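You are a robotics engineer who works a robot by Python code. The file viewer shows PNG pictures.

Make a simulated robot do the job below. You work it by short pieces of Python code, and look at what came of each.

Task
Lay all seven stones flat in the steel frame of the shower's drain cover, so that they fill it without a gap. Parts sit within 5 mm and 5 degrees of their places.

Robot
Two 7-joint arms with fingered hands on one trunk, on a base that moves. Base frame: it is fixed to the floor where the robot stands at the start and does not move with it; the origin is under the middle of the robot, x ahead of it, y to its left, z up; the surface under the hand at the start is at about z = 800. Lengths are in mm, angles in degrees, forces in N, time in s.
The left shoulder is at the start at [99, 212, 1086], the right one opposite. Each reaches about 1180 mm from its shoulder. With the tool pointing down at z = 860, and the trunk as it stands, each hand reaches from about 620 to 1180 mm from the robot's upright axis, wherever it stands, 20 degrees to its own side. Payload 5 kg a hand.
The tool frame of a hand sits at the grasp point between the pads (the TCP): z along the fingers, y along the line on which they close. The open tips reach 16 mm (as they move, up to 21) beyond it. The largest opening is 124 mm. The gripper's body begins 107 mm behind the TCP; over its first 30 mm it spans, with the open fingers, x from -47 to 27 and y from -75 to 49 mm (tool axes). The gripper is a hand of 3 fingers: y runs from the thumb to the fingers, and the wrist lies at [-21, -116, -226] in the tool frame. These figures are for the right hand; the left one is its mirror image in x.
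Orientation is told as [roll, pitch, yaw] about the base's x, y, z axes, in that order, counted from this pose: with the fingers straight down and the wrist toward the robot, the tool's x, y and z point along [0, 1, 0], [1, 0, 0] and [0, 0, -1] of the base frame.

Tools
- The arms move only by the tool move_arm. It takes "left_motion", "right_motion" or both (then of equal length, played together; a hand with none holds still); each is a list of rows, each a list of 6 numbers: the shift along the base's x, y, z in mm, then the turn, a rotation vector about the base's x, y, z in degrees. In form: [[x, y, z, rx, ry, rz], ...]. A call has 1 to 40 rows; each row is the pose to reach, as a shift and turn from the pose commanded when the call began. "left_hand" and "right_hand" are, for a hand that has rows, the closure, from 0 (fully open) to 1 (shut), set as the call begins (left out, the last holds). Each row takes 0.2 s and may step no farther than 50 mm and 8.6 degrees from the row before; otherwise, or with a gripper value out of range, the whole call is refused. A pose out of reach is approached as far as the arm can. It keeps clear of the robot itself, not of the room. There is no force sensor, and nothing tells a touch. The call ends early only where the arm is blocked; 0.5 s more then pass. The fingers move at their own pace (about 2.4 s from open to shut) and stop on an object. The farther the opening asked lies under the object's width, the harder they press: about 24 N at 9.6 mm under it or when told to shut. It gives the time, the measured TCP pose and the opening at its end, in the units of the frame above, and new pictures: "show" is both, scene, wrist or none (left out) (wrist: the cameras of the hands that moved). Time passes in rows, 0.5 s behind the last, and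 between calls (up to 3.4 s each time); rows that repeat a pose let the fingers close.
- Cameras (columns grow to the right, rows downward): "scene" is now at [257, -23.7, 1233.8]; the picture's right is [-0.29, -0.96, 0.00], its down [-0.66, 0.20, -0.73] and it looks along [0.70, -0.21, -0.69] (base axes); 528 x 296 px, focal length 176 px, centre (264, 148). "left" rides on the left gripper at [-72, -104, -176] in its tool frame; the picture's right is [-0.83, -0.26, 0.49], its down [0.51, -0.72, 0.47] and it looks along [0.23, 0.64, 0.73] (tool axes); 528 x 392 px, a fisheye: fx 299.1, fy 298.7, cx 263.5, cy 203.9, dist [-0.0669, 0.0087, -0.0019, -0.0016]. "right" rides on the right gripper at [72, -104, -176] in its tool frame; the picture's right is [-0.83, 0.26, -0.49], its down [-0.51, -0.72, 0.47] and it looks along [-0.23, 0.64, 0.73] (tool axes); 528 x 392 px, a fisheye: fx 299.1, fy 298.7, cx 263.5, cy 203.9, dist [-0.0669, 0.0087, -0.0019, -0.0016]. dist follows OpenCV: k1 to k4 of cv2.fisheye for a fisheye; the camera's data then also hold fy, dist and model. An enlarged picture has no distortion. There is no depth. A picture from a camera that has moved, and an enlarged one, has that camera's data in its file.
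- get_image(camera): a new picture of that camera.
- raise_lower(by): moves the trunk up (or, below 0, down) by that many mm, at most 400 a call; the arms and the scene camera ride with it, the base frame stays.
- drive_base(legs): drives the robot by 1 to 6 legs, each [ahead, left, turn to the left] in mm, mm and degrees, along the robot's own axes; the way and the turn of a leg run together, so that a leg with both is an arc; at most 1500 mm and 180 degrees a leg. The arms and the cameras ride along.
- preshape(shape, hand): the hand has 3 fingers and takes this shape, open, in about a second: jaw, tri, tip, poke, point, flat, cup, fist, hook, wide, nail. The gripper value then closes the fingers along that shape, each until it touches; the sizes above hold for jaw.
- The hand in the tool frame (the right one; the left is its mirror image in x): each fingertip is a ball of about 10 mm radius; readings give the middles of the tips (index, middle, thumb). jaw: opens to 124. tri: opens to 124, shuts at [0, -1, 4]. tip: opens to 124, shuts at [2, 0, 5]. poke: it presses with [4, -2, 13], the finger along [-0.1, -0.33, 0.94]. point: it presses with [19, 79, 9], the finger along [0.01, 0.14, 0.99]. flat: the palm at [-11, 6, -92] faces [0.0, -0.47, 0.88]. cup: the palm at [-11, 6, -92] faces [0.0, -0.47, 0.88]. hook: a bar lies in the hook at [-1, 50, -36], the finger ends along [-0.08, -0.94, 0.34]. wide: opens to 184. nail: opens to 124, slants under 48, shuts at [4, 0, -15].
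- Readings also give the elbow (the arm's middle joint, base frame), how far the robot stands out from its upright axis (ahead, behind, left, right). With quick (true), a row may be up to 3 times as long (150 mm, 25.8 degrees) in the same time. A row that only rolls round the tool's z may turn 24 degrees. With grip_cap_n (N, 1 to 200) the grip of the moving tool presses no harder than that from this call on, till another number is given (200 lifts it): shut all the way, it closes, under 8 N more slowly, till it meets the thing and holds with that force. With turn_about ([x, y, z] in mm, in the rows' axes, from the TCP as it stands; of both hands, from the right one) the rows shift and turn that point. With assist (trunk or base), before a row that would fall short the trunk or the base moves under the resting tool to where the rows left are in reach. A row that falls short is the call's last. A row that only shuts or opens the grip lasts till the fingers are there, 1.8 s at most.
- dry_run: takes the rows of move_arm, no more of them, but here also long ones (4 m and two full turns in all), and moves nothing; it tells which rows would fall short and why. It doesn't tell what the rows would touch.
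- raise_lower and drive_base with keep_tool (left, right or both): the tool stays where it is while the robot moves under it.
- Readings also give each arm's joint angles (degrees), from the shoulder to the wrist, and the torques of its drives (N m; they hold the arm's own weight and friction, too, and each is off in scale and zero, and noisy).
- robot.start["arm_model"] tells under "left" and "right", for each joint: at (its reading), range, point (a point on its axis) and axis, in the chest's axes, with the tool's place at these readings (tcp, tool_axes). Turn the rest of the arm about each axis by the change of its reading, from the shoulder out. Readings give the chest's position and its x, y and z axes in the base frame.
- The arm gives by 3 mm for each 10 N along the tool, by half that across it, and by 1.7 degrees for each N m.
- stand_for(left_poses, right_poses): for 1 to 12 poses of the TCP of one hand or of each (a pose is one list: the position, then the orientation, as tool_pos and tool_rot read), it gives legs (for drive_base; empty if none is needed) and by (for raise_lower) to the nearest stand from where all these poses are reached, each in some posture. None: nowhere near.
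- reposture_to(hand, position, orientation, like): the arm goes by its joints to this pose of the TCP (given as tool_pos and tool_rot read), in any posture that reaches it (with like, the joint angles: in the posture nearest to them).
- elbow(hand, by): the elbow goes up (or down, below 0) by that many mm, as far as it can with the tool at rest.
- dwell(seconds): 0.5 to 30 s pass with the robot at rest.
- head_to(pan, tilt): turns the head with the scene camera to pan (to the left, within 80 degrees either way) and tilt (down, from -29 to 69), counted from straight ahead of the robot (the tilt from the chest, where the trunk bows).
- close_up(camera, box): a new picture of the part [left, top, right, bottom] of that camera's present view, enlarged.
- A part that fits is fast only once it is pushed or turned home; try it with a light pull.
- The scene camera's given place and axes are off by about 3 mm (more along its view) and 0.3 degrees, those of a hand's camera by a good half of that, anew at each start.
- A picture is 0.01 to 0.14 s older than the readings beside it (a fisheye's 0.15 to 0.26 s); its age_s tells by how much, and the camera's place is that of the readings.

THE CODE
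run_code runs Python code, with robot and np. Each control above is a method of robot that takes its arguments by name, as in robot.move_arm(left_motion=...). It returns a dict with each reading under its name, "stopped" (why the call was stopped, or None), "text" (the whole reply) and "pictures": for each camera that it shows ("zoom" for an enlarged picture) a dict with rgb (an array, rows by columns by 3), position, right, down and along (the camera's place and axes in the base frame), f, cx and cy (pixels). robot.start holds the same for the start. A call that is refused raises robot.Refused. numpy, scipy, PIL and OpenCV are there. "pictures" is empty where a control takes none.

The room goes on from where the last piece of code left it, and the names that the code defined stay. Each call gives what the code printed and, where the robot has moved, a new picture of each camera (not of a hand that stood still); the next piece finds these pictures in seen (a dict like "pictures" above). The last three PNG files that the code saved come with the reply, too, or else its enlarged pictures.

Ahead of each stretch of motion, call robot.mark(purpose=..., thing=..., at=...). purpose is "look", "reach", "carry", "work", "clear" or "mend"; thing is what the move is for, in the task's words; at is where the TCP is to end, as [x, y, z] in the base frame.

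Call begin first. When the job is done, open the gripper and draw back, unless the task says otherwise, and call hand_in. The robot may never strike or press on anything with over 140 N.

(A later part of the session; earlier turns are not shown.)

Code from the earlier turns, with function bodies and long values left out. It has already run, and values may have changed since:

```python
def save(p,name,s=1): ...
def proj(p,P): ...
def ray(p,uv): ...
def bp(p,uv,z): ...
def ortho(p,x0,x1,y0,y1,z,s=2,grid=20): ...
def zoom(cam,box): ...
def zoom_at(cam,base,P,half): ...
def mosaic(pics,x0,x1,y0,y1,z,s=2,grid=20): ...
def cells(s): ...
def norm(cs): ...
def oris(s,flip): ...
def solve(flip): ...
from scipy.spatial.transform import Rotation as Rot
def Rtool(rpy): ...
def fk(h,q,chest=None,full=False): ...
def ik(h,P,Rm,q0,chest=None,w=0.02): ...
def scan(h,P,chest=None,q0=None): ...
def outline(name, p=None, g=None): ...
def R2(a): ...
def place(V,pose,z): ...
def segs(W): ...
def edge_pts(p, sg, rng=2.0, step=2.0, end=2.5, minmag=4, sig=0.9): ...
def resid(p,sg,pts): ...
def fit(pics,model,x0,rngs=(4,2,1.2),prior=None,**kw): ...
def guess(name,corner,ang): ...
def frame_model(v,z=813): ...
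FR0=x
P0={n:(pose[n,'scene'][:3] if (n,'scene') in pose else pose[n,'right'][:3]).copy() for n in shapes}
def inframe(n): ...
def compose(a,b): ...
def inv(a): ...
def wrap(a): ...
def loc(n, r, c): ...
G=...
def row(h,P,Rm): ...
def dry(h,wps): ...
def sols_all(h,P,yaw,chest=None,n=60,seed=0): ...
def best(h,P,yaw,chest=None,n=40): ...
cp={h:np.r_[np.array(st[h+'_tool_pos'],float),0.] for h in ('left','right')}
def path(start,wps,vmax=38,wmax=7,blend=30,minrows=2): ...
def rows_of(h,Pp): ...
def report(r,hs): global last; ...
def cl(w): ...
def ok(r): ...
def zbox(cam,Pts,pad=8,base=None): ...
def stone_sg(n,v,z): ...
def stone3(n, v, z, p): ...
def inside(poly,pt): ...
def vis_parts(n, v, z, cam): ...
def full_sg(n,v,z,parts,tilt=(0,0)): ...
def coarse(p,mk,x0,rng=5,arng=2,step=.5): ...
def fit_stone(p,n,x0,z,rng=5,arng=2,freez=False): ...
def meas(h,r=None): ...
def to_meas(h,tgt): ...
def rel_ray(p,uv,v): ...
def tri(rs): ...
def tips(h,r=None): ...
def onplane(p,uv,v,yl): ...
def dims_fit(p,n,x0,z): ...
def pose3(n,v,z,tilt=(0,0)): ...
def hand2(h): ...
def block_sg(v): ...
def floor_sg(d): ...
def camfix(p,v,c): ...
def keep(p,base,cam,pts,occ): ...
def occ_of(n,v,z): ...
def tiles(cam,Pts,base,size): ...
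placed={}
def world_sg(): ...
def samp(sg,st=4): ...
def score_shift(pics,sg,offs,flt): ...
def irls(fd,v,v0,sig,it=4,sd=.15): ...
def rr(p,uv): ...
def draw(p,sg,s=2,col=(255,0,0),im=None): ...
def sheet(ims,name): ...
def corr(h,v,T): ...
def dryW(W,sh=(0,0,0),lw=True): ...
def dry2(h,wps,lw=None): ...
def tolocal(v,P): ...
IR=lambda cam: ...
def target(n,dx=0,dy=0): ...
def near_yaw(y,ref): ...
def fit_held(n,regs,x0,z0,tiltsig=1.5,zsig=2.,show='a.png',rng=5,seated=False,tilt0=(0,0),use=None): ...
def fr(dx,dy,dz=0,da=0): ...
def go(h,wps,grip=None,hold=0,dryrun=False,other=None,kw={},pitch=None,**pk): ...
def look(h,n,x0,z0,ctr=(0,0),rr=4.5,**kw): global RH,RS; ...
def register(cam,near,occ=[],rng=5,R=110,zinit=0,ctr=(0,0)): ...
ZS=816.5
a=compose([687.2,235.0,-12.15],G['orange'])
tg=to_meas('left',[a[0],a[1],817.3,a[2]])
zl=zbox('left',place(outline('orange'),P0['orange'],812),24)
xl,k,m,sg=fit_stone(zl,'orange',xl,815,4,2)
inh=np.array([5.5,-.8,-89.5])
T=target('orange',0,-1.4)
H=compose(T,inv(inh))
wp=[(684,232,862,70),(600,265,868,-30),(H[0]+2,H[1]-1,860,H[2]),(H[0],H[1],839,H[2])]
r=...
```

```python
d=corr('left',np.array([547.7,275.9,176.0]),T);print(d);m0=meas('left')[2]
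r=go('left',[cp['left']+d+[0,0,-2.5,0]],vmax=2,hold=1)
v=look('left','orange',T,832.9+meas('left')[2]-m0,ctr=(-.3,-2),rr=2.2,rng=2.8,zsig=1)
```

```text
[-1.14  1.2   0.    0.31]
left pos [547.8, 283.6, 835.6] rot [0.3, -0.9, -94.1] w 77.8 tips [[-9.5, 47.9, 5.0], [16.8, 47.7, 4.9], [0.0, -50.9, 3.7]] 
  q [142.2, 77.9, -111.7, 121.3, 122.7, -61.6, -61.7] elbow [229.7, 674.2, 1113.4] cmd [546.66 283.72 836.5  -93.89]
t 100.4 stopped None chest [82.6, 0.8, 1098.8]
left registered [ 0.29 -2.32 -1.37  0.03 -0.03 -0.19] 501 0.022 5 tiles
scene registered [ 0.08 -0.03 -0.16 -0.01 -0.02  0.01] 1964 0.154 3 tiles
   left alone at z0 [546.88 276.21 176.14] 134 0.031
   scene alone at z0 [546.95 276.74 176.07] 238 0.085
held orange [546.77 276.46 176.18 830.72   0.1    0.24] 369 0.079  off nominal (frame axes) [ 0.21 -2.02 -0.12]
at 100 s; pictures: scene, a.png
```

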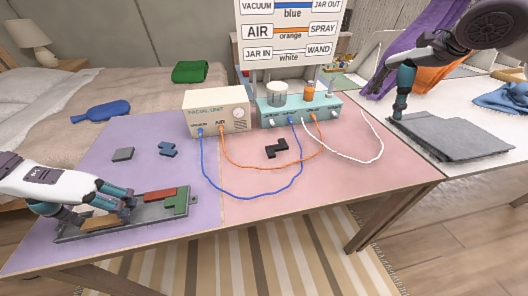

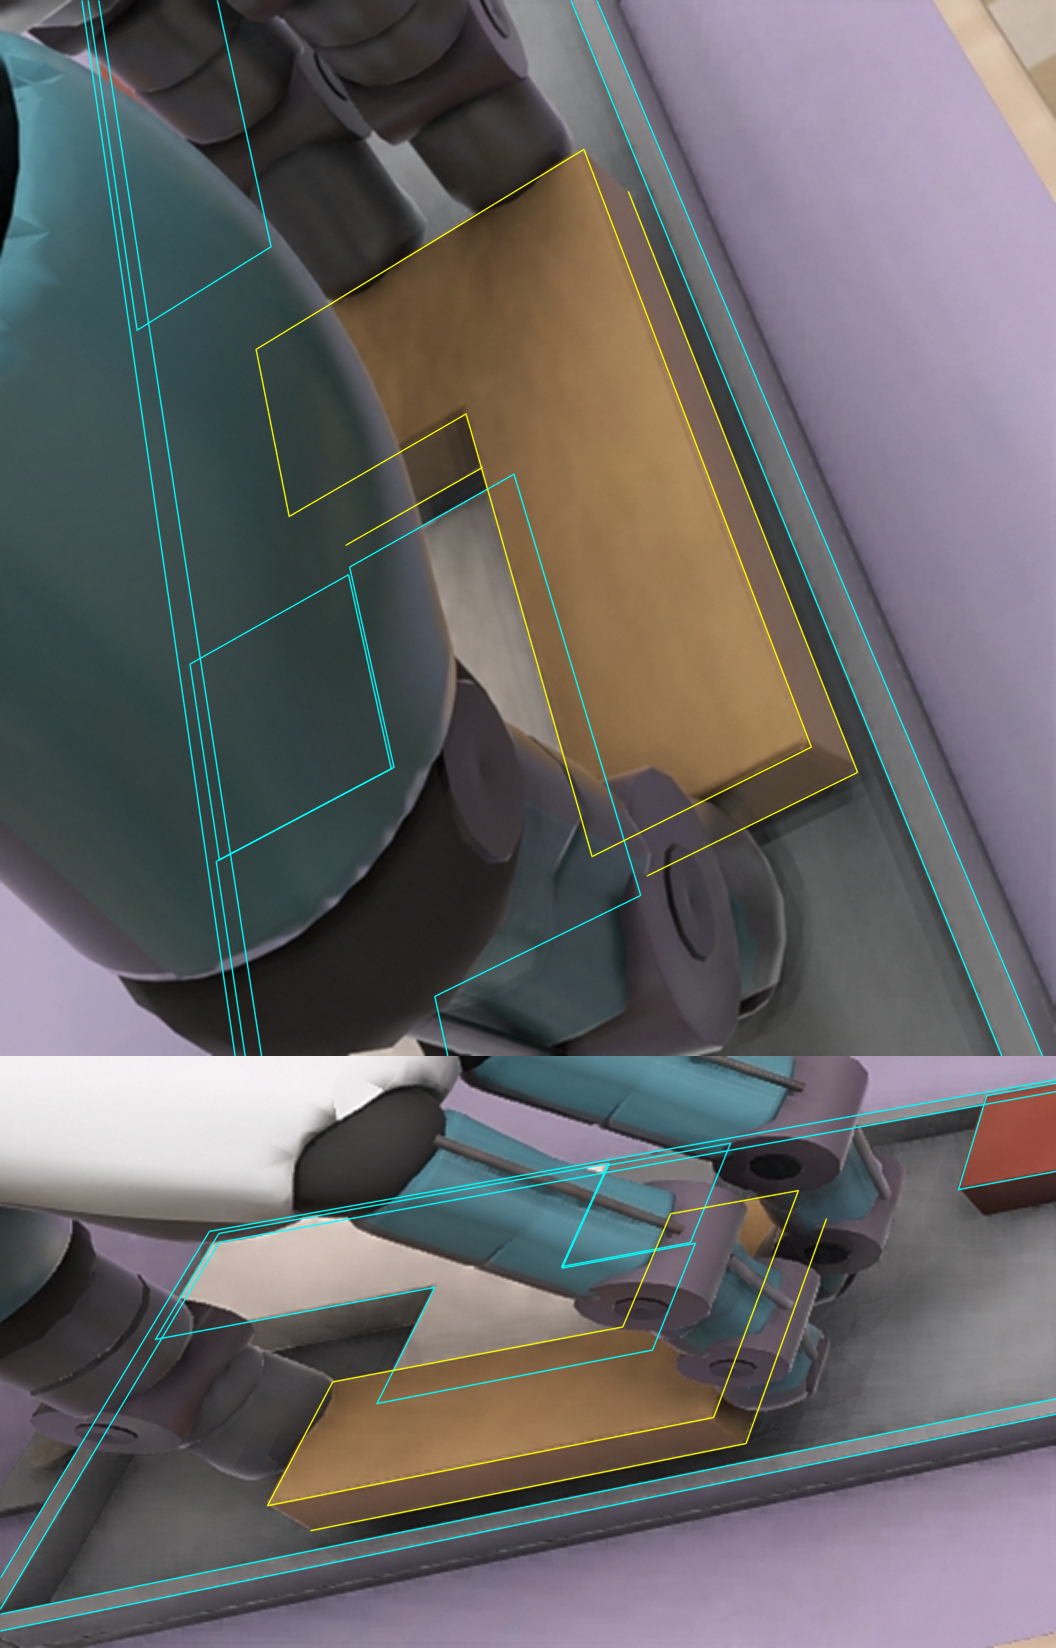

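```python
c0=cp['left'].copy();m0=meas('left')[2]
r=go('left',[c0+fr(0,.3,-11,.1),c0+fr(-.7,1.3,-14.3,.1)],vmax=4,hold=1,blend=1)
T=target('orange',-.8,-.5)
v=look('left','orange',T,ZS,ctr=(.3,-2.3),rr=2,rng=2.4,zsig=1,seated=True)
```

```text
left pos [546.2, 284.0, 821.6] rot [0.1, -0.9, -93.6] w 77.8 tips [[-9.5, 47.9, 5.0], [16.8, 47.7, 4.9], [0.0, -50.9, 3.7]] 
  q [140.8, 78.0, -112.0, 121.2, 121.8, -60.3, -62.1] elbow [229.0, 672.2, 1110.5] cmd [546.04 285.06 822.2  -93.79]
t 102.1 stopped None chest [82.6, 0.8, 1098.8]
left registered [-0.8  -2.01 -1.61  0.02 -0.01 -0.25] 395 0.01 5 tiles
scene registered [0. 0. 0. 0. 0. 0.] 1833 0.166 3 tiles
   left alone at z0 [546.9  276.73 176.67] 72 0.006
   scene alone at z0 [546.66 277.52 176.52] 158 0.091
held orange [547.06 277.78 176.6  816.04  -0.02  -0.31] 225 0.078  off nominal (frame axes) [ 0.42 -0.69  0.3 ]
at 102 s; pictures: scene, left, a.png
```

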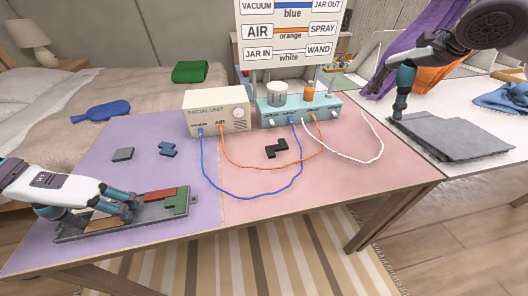

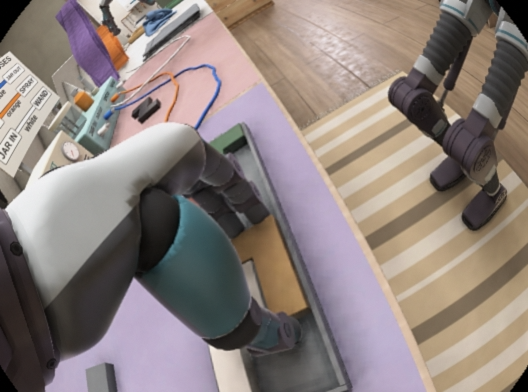

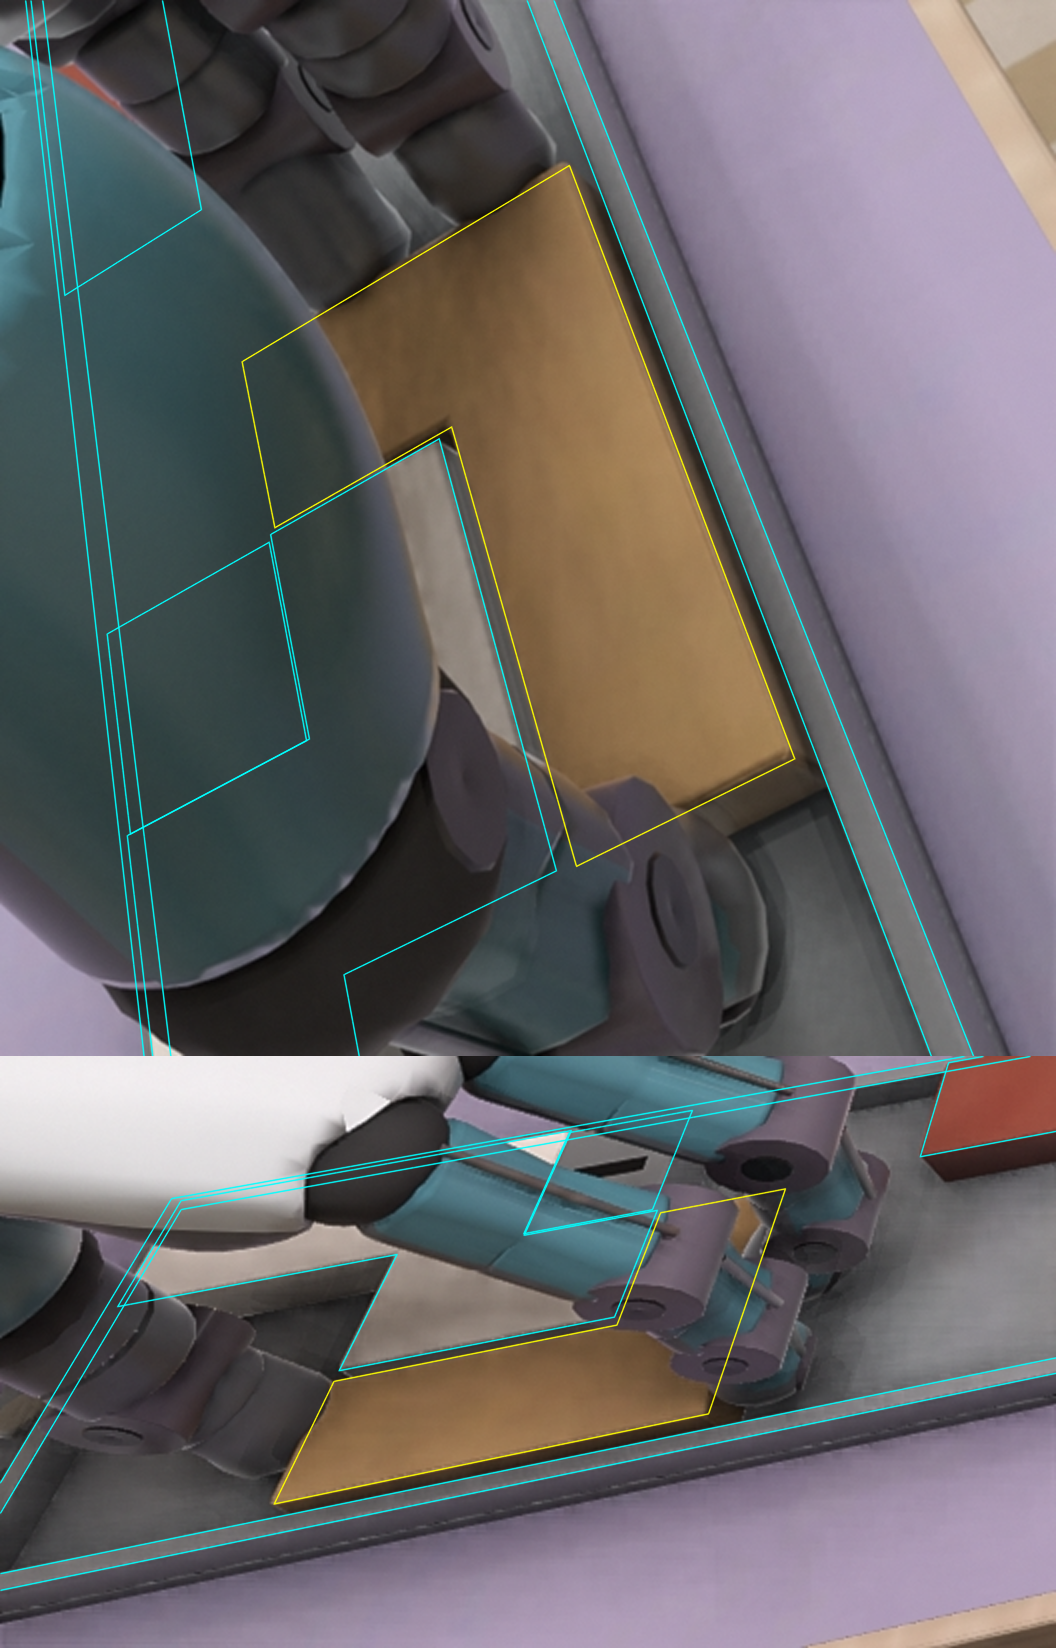

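```python
r=go('left',[cp['left']+fr(-1.5,.5,0,-.2)],vmax=2)
robot.mark(purpose='clear',thing='orange L stone',at=[545,285,870])
r=go('left',[],grip=cl(92),hold=3)
v=look('left','orange',T,ZS,ctr=(0,-2.2),rr=2,rng=2.4,zsig=1,seated=True)
```

```text
left pos [545.7, 285.3, 821.0] rot [0.2, -0.9, -93.6] w 77.8 tips [[-9.5, 47.9, 5.0], [15.7, 48.3, 3.8], [0.0, -50.9, 3.7]] 
  q [140.8, 78.2, -111.9, 121.4, 121.7, -60.4, -62.0] elbow [226.6, 672.7, 1106.7] cmd [544.58 285.66 822.2  -93.99]
t 103.0 stopped None chest [82.9, 0.8, 1098.8]
left pos [544.1, 284.4, 820.9] rot [0.3, -0.8, -94.1] w 94.0 tips [[-9.7, 55.4, 5.7], [16.3, 56.3, 5.4], [0.4, -57.7, 4.6]] 
  q [140.7, 78.2, -111.8, 121.3, 121.9, -60.6, -62.5] elbow [228.1, 671.9, 1106.5] cmd [544.58 285.66 822.2  -93.99]
t 104.8 stopped None chest [82.5, 0.8, 1098.8]
left registered [-1.09 -2.63 -3.02 -0.    0.   -0.23] 304 0.043 5 tiles
scene registered [ 0.1  -0.04 -0.31  0.   -0.05  0.02] 1811 0.164 3 tiles
   left alone at z0 [545.59 277.77 176.33] 66 0.023
   scene alone at z0 [545.8  278.84 176.31] 163 0.085
held orange [545.38 278.29 176.26 817.15  -0.1   -0.  ] 229 0.076  off nominal (frame axes) [-1.29 -0.29 -0.05]
at 105 s; pictures: scene, left, a.png
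```

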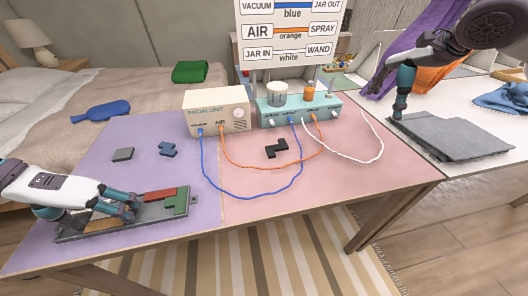

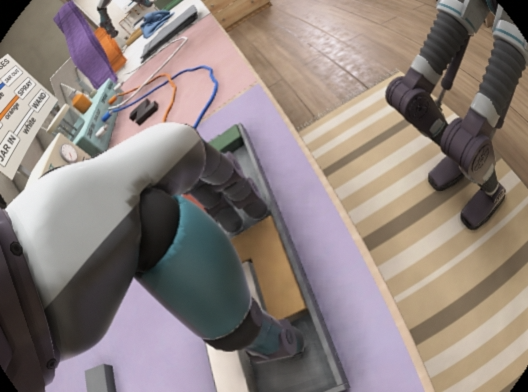

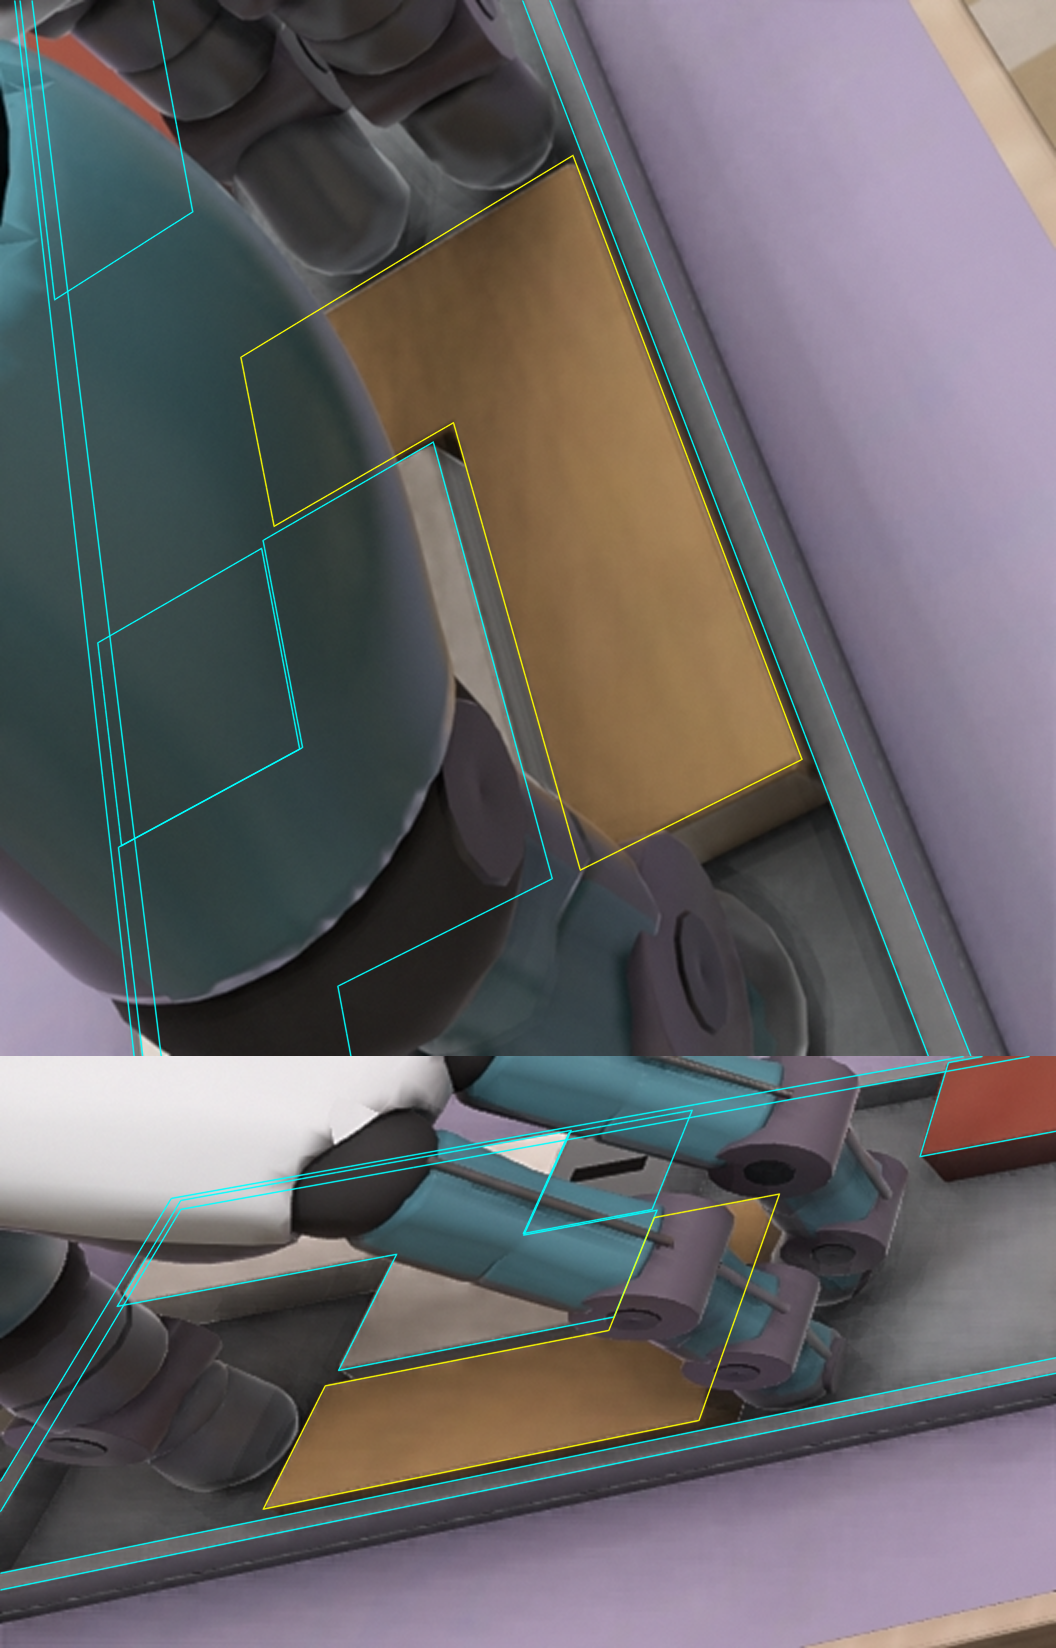

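```python
placed['orange']=target('orange',-1.0,-.1)
G['grey']=np.array([0,-2.,0]);a=compose(P0['grey'],G['grey']);print(a)
c=cp['left'].copy()
lp=[c+[0,0,42,0],(690,305,880,-40),(a[0],a[1],870,a[2]),(a[0],a[1],850,a[2])]
if ok(go('left',lp,dryrun=True,wmax=8,blend=14)):
    robot.mark(purpose='reach',thing='grey square stone',at=[a[0],a[1],817])
    r=go('left',[c+[0,0,24,0]],vmax=16)
    r=go('left',lp,wmax=8,blend=14,grip=cl(71),hold=1,pitch=-1.2)
    zl=zbox('left',place(outline('grey'),P0['grey'],812),24);xl,k,m,sg=fit_stone(zl,'grey',P0['grey'],814,5,2);print(xl,k,m);save(draw(zl,sg),'a.png')
    print([tolocal(xl,t) for t in tips('left')])
    RS=register('scene',T,[],rng=1.5)
    for n in placed: v=fit_held(n,[RS],placed[n],ZS,seated=True,zsig=.1,tiltsig=.1,rng=1.6,show=None)
    save(mosaic([camfix(p,RS['v'],RS['c']) for p in RS['pics']],500,640,80,400,ZS,3.2,grid=0),'b.png')
```

```text
[801.98 314.09  -1.61]
16 rows: every row is in reach
left pos [546.8, 285.4, 844.4] rot [0.3, -0.8, -94.1] w 94.0 tips [[-9.7, 55.4, 5.7], [16.3, 56.3, 5.4], [0.4, -57.7, 4.6]] 
  q [144.8, 78.3, -113.2, 121.6, 123.4, -62.3, -61.6] elbow [224.7, 670.3, 1113.2] cmd [544.58 285.66 846.2  -93.99]
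t 106.2 stopped None chest [81.8, -0.0, 1098.3]
left pos [802.9, 314.8, 848.9] rot [0.0, -1.3, -1.3] w 71.2 tips [[-9.2, 44.9, 5.1], [14.3, 44.8, 4.3], [0.3, -47.2, 4.1]] 
  q [145.0, 61.5, -115.1, 108.4, 64.2, -53.8, 56.3] elbow [347.2, 618.2, 1151.3] cmd [801.98 314.09 850.    -1.61]
t 109.6 stopped None chest [83.1, 0.7, 1095.7]
[799.27 316.14  -1.66] 136 0.11
[array([ 48.73, -10.16, 844.82]), array([ 48.46,  13.34, 845.62]), array([-43.43,  -1.23, 843.73])]
scene registered [ 0.2  -0.01 -0.3   0.04 -0.08  0.04] 2592 0.09 3 tiles
   scene alone at z0 [556.99 123.34 -93.8 ] 169 0.093
held green [557.01 123.34 -93.78 816.48  -0.03   0.03] 169 0.091  off nominal (frame axes) [-0.59 -0.99 -0.09]
   scene alone at z0 [589.71 170.79  -3.63] 138 0.062
held red [589.71 170.8   -3.66 816.49  -0.04  -0.02] 138 0.068  off nominal (frame axes) [ 1.14 -0.26  0.04]
   scene alone at z0 [588.19 320.95  -3.68] 207 0.045
held white [588.19 320.95  -3.67 816.5    0.02   0.  ] 207 0.041  off nominal (frame axes) [ 1.08 -0.91  0.02]
   scene alone at z0 [545.88 278.63 176.38] 173 0.082
held orange [545.88 278.63 176.42 816.5    0.05  -0.03] 173 0.07  off nominal (frame axes) [-0.81  0.08  0.11]
at 110 s; pictures: scene, left, a.png, b.png
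```

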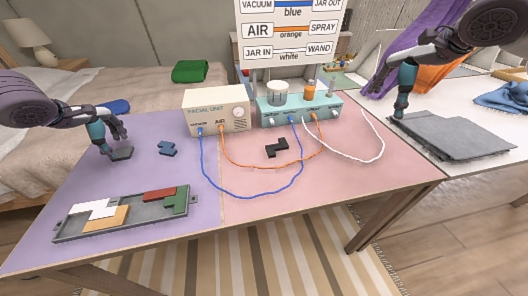

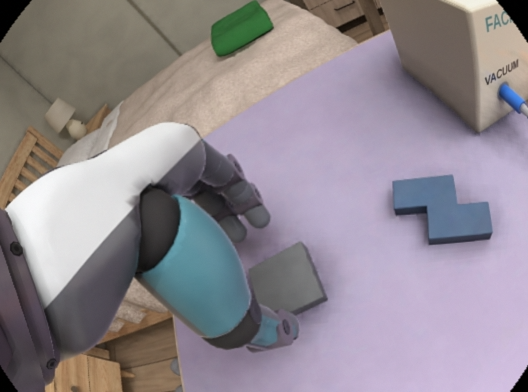

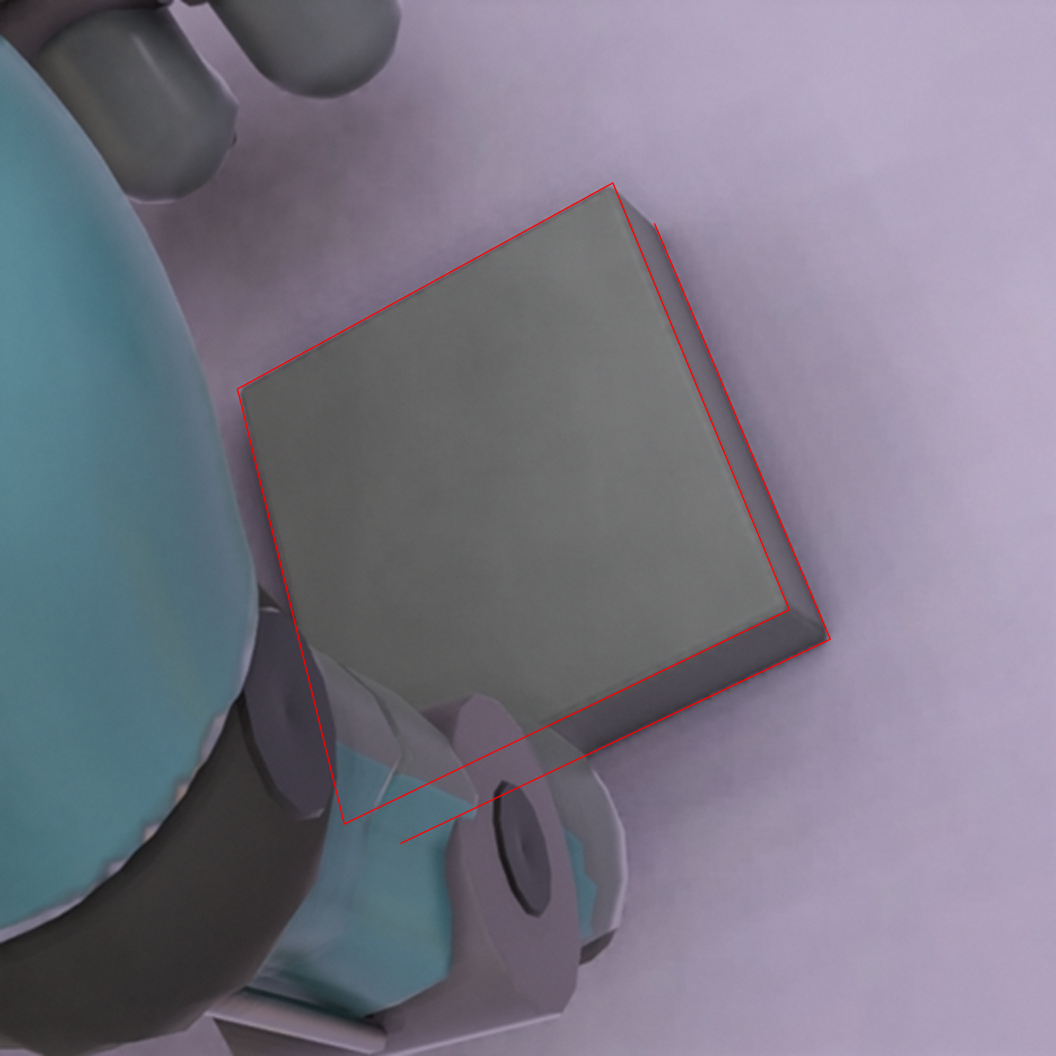

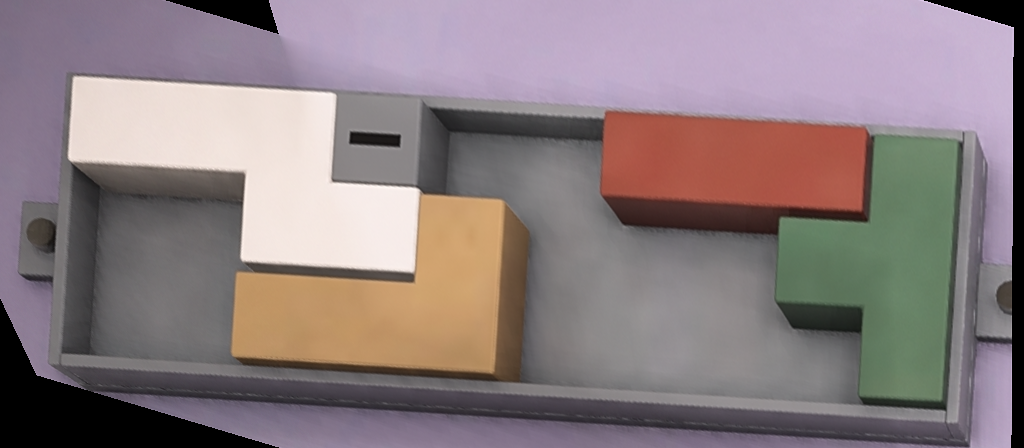

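```python
placed['green']=target('green',-.55,-1.05);placed['orange']=target('orange',-.85,.05);placed['red']=target('red',1.15,-.3)
r=go('left',[(801.3,313.8,817.3,-1.8)],vmax=12,hold=1)
print(tips('left'))
zl=zbox('left',place(outline('grey'),P0['grey'],812),24);xl,k,m,sg=fit_stone(zl,'grey',xl,814,4,2);print(xl,k,m,[tolocal(xl,t) for t in tips('left')])
save(zbox('scene',place(outline('grey'),P0['grey'],812),12),'b.png',2)
```

```text
left pos [803.1, 312.9, 817.5] rot [0.1, -1.0, -1.8] w 71.2 tips [[-9.2, 44.9, 5.1], [14.3, 44.8, 4.3], [0.3, -47.2, 4.1]] 
  q [141.9, 61.4, -115.2, 108.1, 61.2, -51.8, 57.3] elbow [351.4, 613.9, 1135.8] cmd [801.3 313.8 817.3  -1.8]
t 111.1 stopped None chest [83.2, 0.4, 1095.7]
[[847.77 302.3  813.17]
 [848.4  325.79 814.01]
 [756.01 314.69 812.58]]
[799.98 316.09  -1.2 ] 112 0.18 [array([ 48.07, -12.79, 813.17]), array([ 48.2 ,  10.71, 814.01]), array([-43.93,  -2.32, 812.58])]
at 111 s; pictures: scene, left, b.png
```

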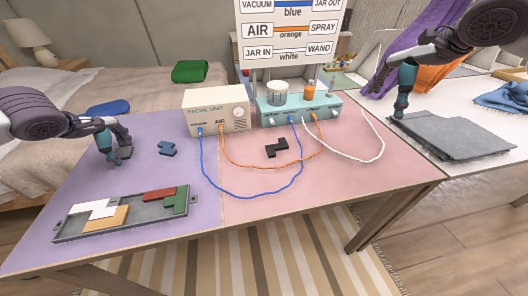

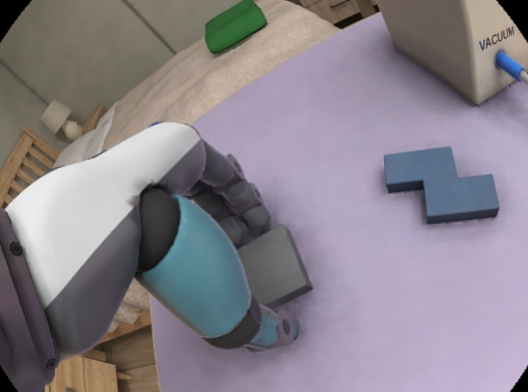

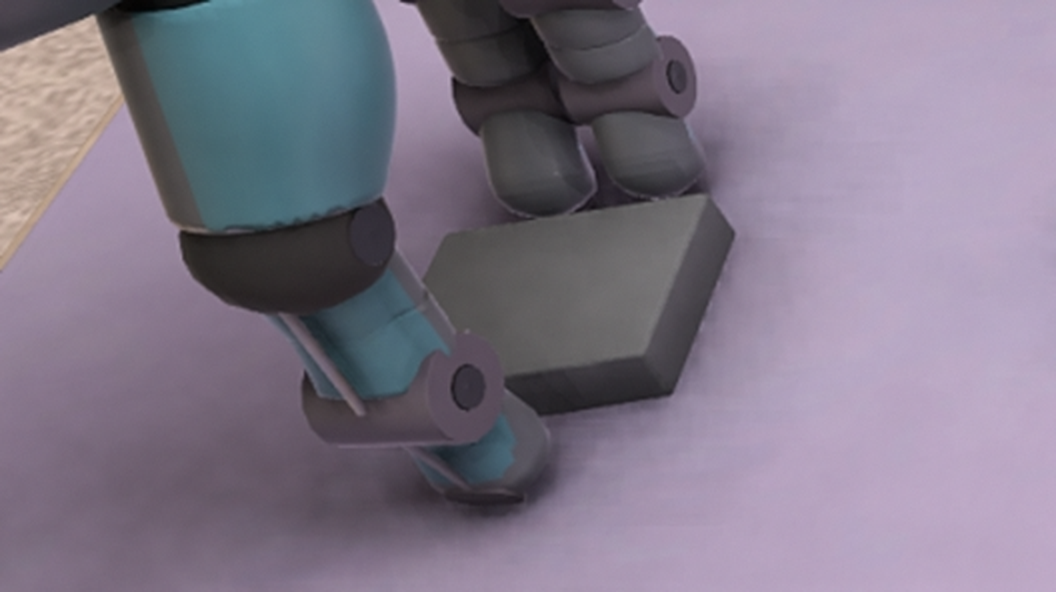

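```python
r=go('left',[cp['left']+[-.5,.5,-.4,0]],grip=cl(40),hold=2,kw=dict(grip_cap_n=12))
if 45<r['left_grip_width']<55:
    robot.mark(purpose='carry',thing='grey square stone',at=[558,353,831])
    g0=meas('left').copy()
    r=go('left',[cp['left']+[0,0,24,0]],vmax=12,hold=1)
    dd=meas('left')-g0;xe=np.array([800,316,-1.5])+[dd[0],dd[1],0];ze=813.5+dd[2]
    v=fit_held('grey',[IR('left')],xe,ze,tiltsig=2);print(xe,ze)
    inh=compose(inv(hand2('left')),v[:3]);print(inh)
```

```text
left pos [803.1, 313.5, 816.1] rot [0.1, -1.0, -1.8] w 48.7 tips [[-9.2, 31.7, 5.0], [15.3, 32.4, 4.7], [-0.1, -38.0, 3.8]] 
  q [141.9, 61.4, -115.1, 108.2, 61.3, -51.8, 57.4] elbow [350.6, 617.0, 1139.1] cmd [800.8 314.3 816.9  -1.8]
t 112.9 stopped None chest [83.1, 0.4, 1095.7]
left pos [802.2, 313.3, 840.6] rot [0.1, -1.1, -1.8] w 48.7 tips [[-9.2, 31.7, 5.0], [15.3, 32.4, 4.7], [-0.1, -38.0, 3.8]] 
  q [143.6, 61.6, -114.7, 108.3, 63.4, -53.1, 56.0] elbow [346.3, 615.9, 1146.3] cmd [800.8 314.3 840.9  -1.8]
t 114.2 stopped None chest [83.9, 1.2, 1096.6]
   left alone at z0 [796.42 312.66   0.71] 95 0.264
held grey [796.84 312.71   0.65 837.92   2.18  -0.16] 95 0.183  off nominal (frame axes) [240.47 -26.32   4.34]
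[799.1 315.8  -1.5] 838.0
[-5.34 -0.76  2.45]
at 114 s; pictures: scene, left, a.png
```

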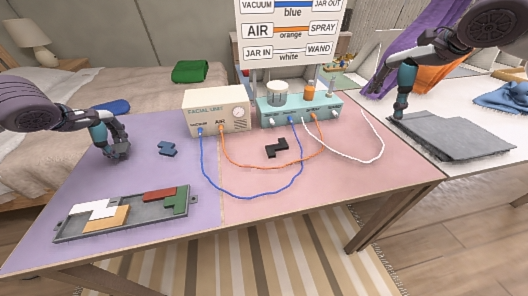

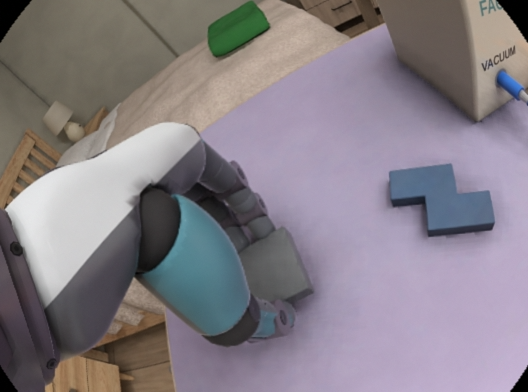

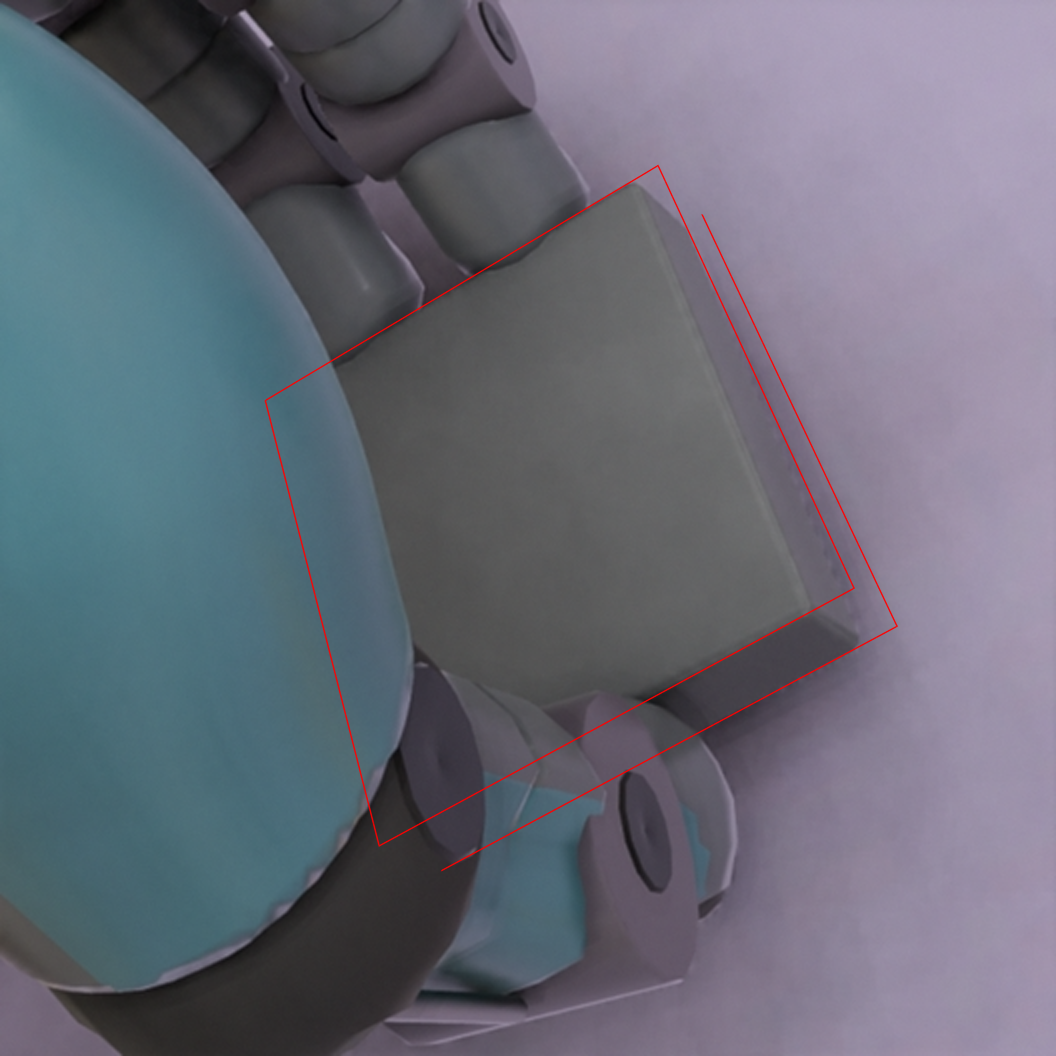

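```python
RL0=IR('left');p=zbox('left',place(outline('grey'),xe,ze),24,RL0['base'])
A=bp(p,(np.array([635,183.])+.5)/2-.5,837.5);B=bp(p,(np.array([807,607.])+.5)/2-.5,837.5);print(A,B,np.linalg.norm(A-B))
ang=np.degrees(np.arctan2(*(A-B)[[1,0]]));x0=np.r_[(A+B)[:2]/2+R2(ang)@[0,27.1],ang];print(x0)
parts=vis_parts('grey',x0,837.5,p['position']);w=np.r_[x0,837.5,0,0];w0=w.copy()
for rg in (.9,.7):
    pts=keep(p,RL0['base'],'left',edge_pts(p,full_sg('grey',w,w[3],parts,w[4:6]),rg,step=1.5,end=1.5,minmag=2.5),[])
    w,k,m=irls(lambda u:resid(p,full_sg('grey',u,u[3],parts,u[4:6]),pts),w,w0,np.array([2,2,2,1.5,.7,.7]))
print(w,k,m);save(draw(p,full_sg('grey',w,w[3],parts,w[4:6])),'a.png')
def cam_frame(p): return np.array([p['right'],p['down'],p['along']]).T,p['position']
def to_cam(p,w):
    C,o=cam_frame(p);Rm=Rot.from_rotvec([w[4],w[5],0],degrees=True).as_matrix()@Rot.from_euler('z',w[2],degrees=True).as_matrix()
    return C.T@Rm,C.T@(np.array([w[0],w[1],w[3]])-o)
def from_cam(p,ic):
    C,o=cam_frame(p);Rm=C@ic[0];t=o+C@ic[1];n=Rm[:,2];ax=np.cross([0,0,1],n);rv=ax/max(np.linalg.norm(ax),1e-9)*np.arcsin(min(1,np.linalg.norm(ax)))
    Rz=Rot.from_rotvec(-rv).as_matrix()@Rm
    return np.array([t[0],t[1],np.degrees(np.arctan2(Rz[1,0],Rz[0,0])),t[2],*np.degrees(rv[:2])])
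IC=to_cam(p,w);inh=compose(inv(hand2('left')),w[:3])+[2.4,.3,0];print(inh)
T=target('grey',0,0.05);H=compose(T,inv(inh));print(T,H)
wp=[(785,318,862,-2),(H[0]+8,H[1],862,H[2]),(H[0],H[1],839.5,H[2])]
r=go('left',wp,dryrun=True,blend=16,pitch=-5.2)
```

```text
[823.45 288.91 837.5 ] [770.13 289.93 837.5 ] 53.3248830438243
[797.31 316.51  -1.1 ]
[797.21 316.33  -0.92 837.43  -0.36   0.04] 88 0.063
[-2.69  3.17  0.88]
[558.57 354.52  -3.69] [561.   351.15  -4.57]
10 rows: every row is in reach
at 114 s; pictures: scene, a.png
```

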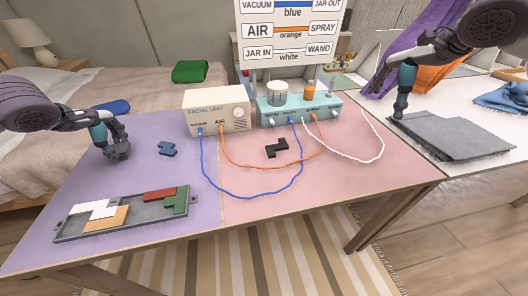

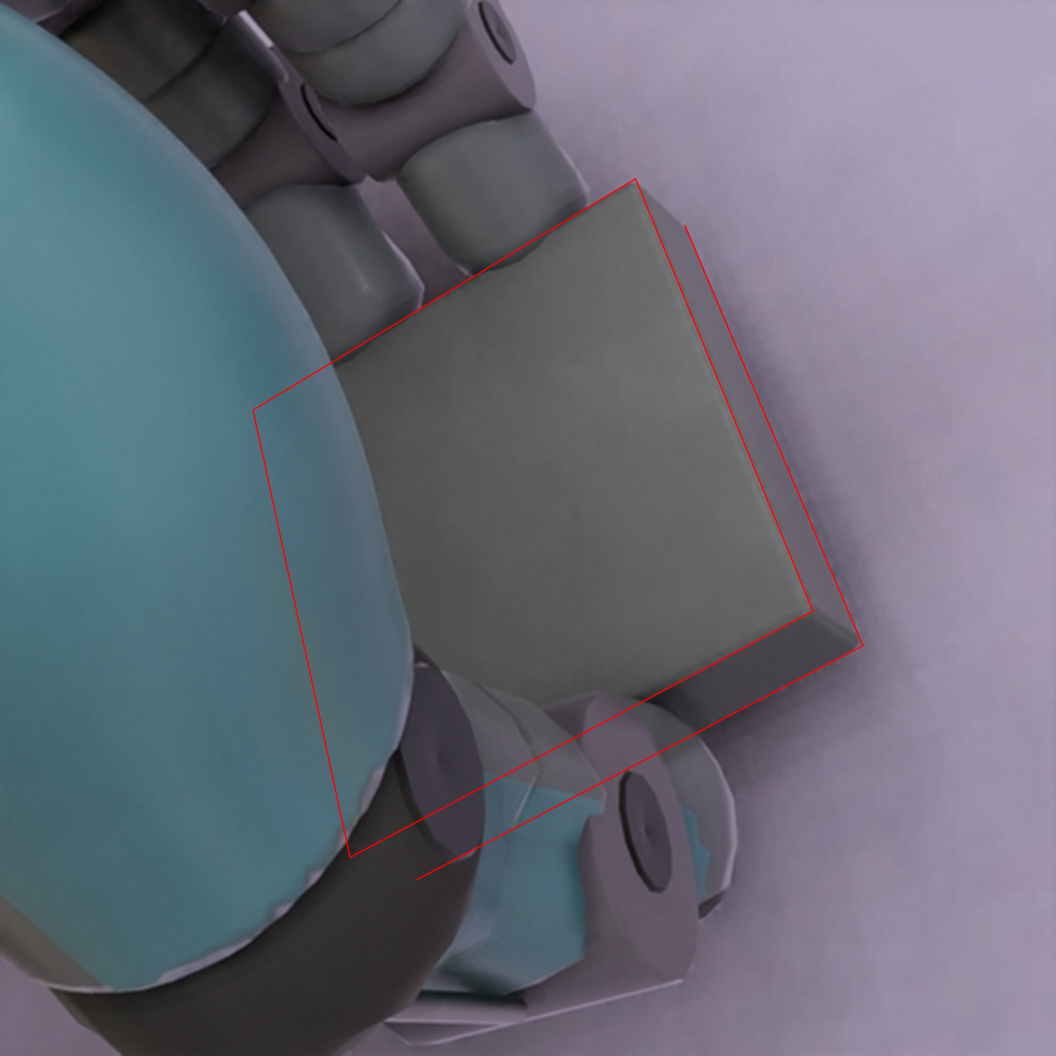

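```python
r=go('left',wp,blend=16,pitch=-5.2,hold=2)
def look2(h,n,IC,ctr=(0,0),rr=2.5,scene=True,show='a.png'):
    global RH,RS
    base=robot.get_image(camera=h)['pictures'][h];w=from_cam(base,IC)
    RH=register(h,w,occ_of(n,w,w[3]),zinit=-2 if h=='left' else 0,ctr=ctr,rng=rr)
    p0=zbox(h,place(outline(n),w,w[3]),26,base);p=camfix(p0,RH['v'],RH['c']);w=from_cam(p,IC);print('  by hand camera and in-hand pose',w)
    views=[(p,p0,RH)]
    if scene:
        RS=register('scene',w,occ_of(n,w,w[3]),rng=1.5);q0=zbox('scene',place(outline(n),w,w[3]),12,RS['base']);views.append((camfix(q0,RS['v'],RS['c']),q0,RS))
    parts=[vis_parts(n,w,w[3],q[0]['position']) for q in views];mk=lambda u,pt:full_sg(n,u,u[3],pt,u[4:6]);v=w.copy()
    for rg in (1.3,.9,.7):
        pts=[keep(q[1],q[2]['base'],q[2]['cam'],edge_pts(q[0],mk(v,pt),rg,step=1.5,end=1.5,minmag=3),[]) for q,pt in zip(views,parts)]
        v,k,m=irls(lambda u:np.concatenate([resid(q[0],mk(u,pt),e) for q,pt,e in zip(views,parts,pts)]),v,w,np.array([2,2,1,1.5,.5,.5]))
    for lab,u in (('in-hand',w),('joint',v)):
        Tt,B=pose3(n,u,u[3],u[4:6]);T0,B0=pose3(n,target(n),0);dB=R2(-FR0[2])@(B.mean(0)-B0.mean(0))[:2]
        print('  ',lab,u,'underside off nominal',dB,round(wrap(u[2]-target(n)[2]),2),'underside z',B[:,2].min().round(1),B[:,2].max().round(1))
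    print('  ',k,m)
    if show: sheet([draw(q[0],mk(v,pt),2,(255,0,0),draw(q[0],world_sg(),2,(0,255,255))) for q,pt in zip(views,parts)],show)
    return w,v
w,v=look2('left','grey',IC,ctr=(2,0),rr=3)
```

```text
left pos [560.9, 350.0, 839.9] rot [0.3, -5.0, -4.4] w 48.6 tips [[-9.2, 31.7, 5.0], [15.3, 32.4, 4.7], [-0.1, -38.0, 3.8]] 
  q [142.0, 92.9, -110.5, 141.6, 52.6, -59.7, 54.4] elbow [112.4, 692.0, 1075.1] cmd [561.   351.15 839.5   -4.57]
t 116.7 stopped None chest [83.9, 1.2, 1096.1]
left registered [ 3.73  0.16 -2.79  0.07 -0.01 -0.31] 702 0.079 4 tiles
  by hand camera and in-hand pose [559.34 352.98  -3.65 834.94  -0.47  -3.78]
scene registered [0. 0. 0. 0. 0. 0.] 2456 0.115 3 tiles
   in-hand [559.34 352.98  -3.65 834.94  -0.47  -3.78] underside off nominal [ 1.71 -1.49] 0.04 underside z 820.5 824.3
   joint [559.26 352.83  -3.6  834.91  -0.03  -3.45] underside off nominal [ 1.55 -1.55] 0.09 underside z 820.6 824.1
   275 0.083
at 117 s; pictures: scene, left, a.png
```

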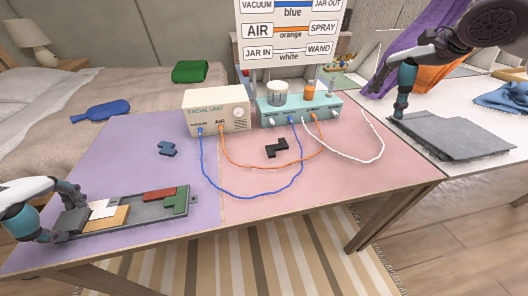

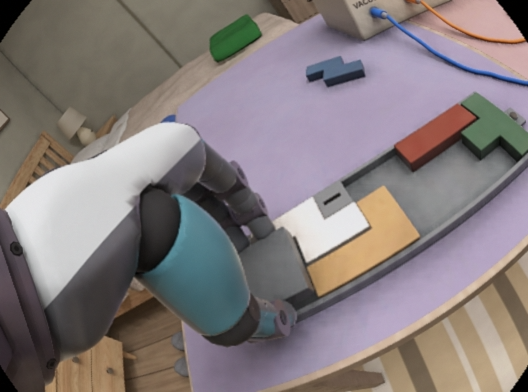

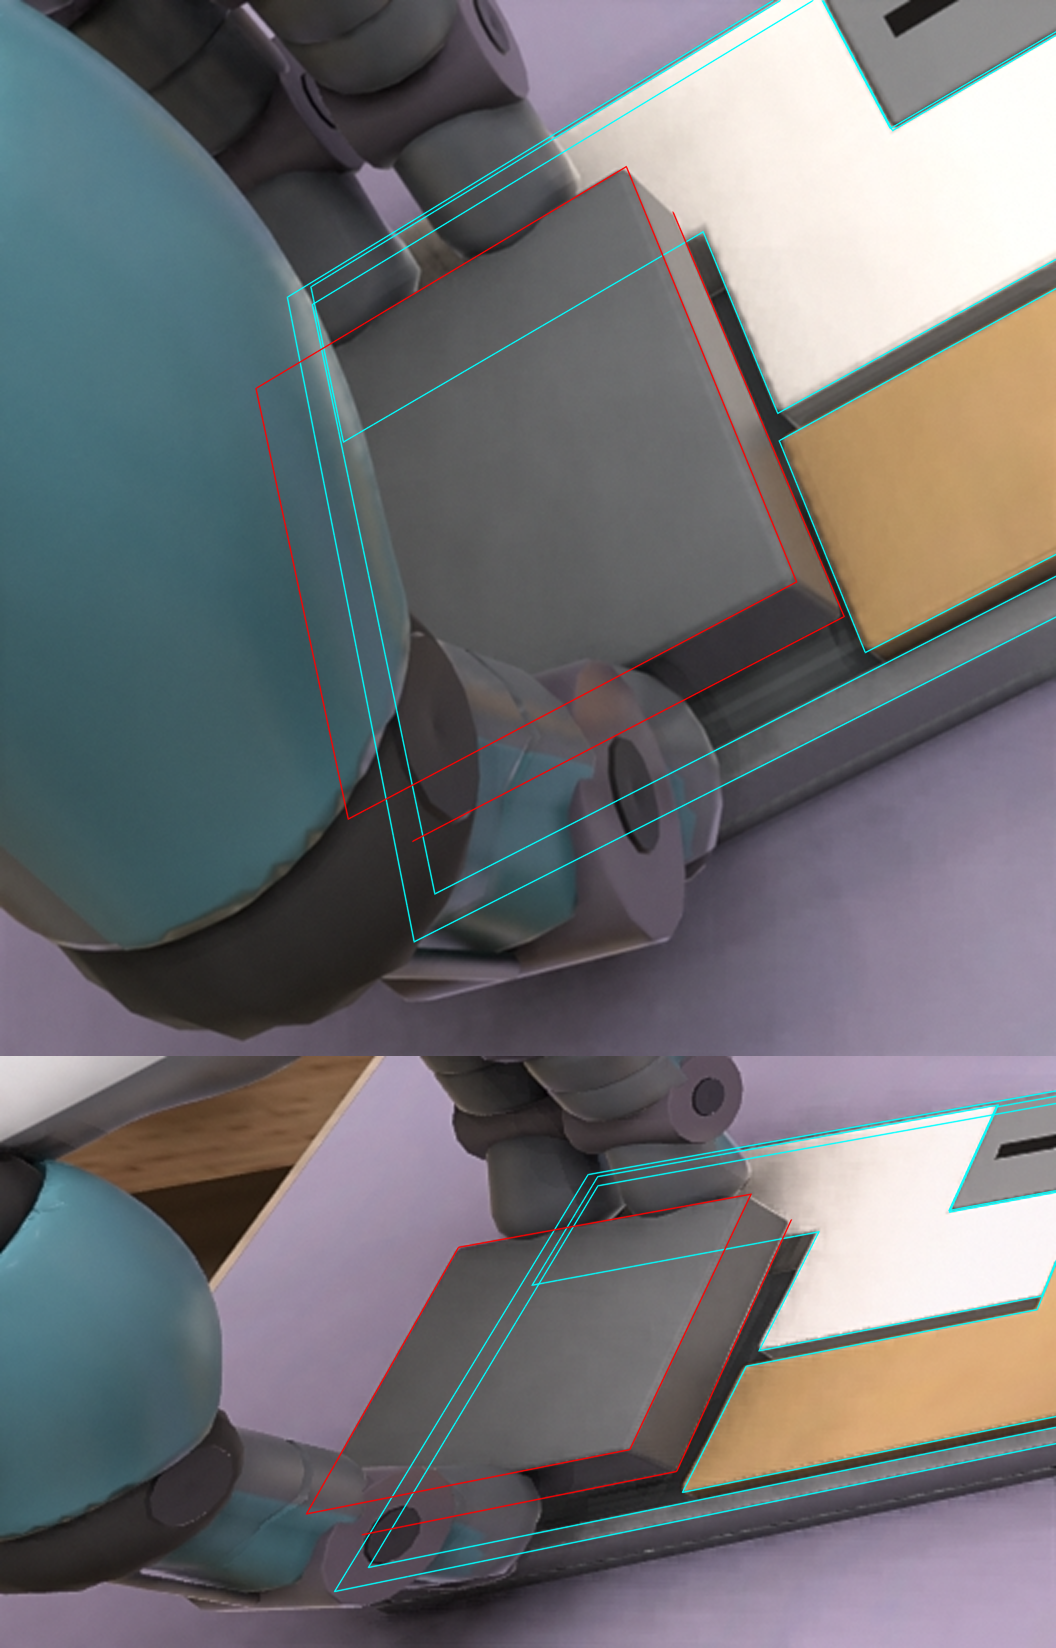

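```python
r=go('left',[cp['left']+fr(-1.2,1.5,-3)],vmax=2.5,hold=1)
w,v=look2('left','grey',IC,ctr=(3.2,0),rr=2.4)
```

```text
left pos [560.5, 352.8, 835.4] rot [0.3, -5.0, -4.4] w 48.6 tips [[-9.2, 31.7, 5.0], [15.3, 32.4, 4.7], [-0.1, -38.0, 3.8]] 
  q [141.6, 93.1, -110.7, 141.6, 52.2, -59.3, 54.3] elbow [109.2, 690.0, 1076.6] cmd [559.89 352.72 836.5   -4.57]
t 117.8 stopped None chest [84.3, 0.5, 1095.3]
left registered [ 2.99 -0.42 -1.33  0.05 -0.   -0.1 ] 818 0.076 4 tiles
  by hand camera and in-hand pose [558.5  354.02  -3.63 832.38  -0.47  -3.7 ]
scene registered [0. 0. 0. 0. 0. 0.] 2466 0.103 3 tiles
   in-hand [558.5  354.02  -3.63 832.38  -0.47  -3.7 ] underside off nominal [ 0.78 -0.51] 0.07 underside z 817.9 821.7
   joint [558.78 354.12  -3.56 831.4   -0.1   -3.27] underside off nominal [ 0.96 -0.32] 0.13 underside z 817.2 820.4
   276 0.104
at 118 s; pictures: scene, left, a.png
```

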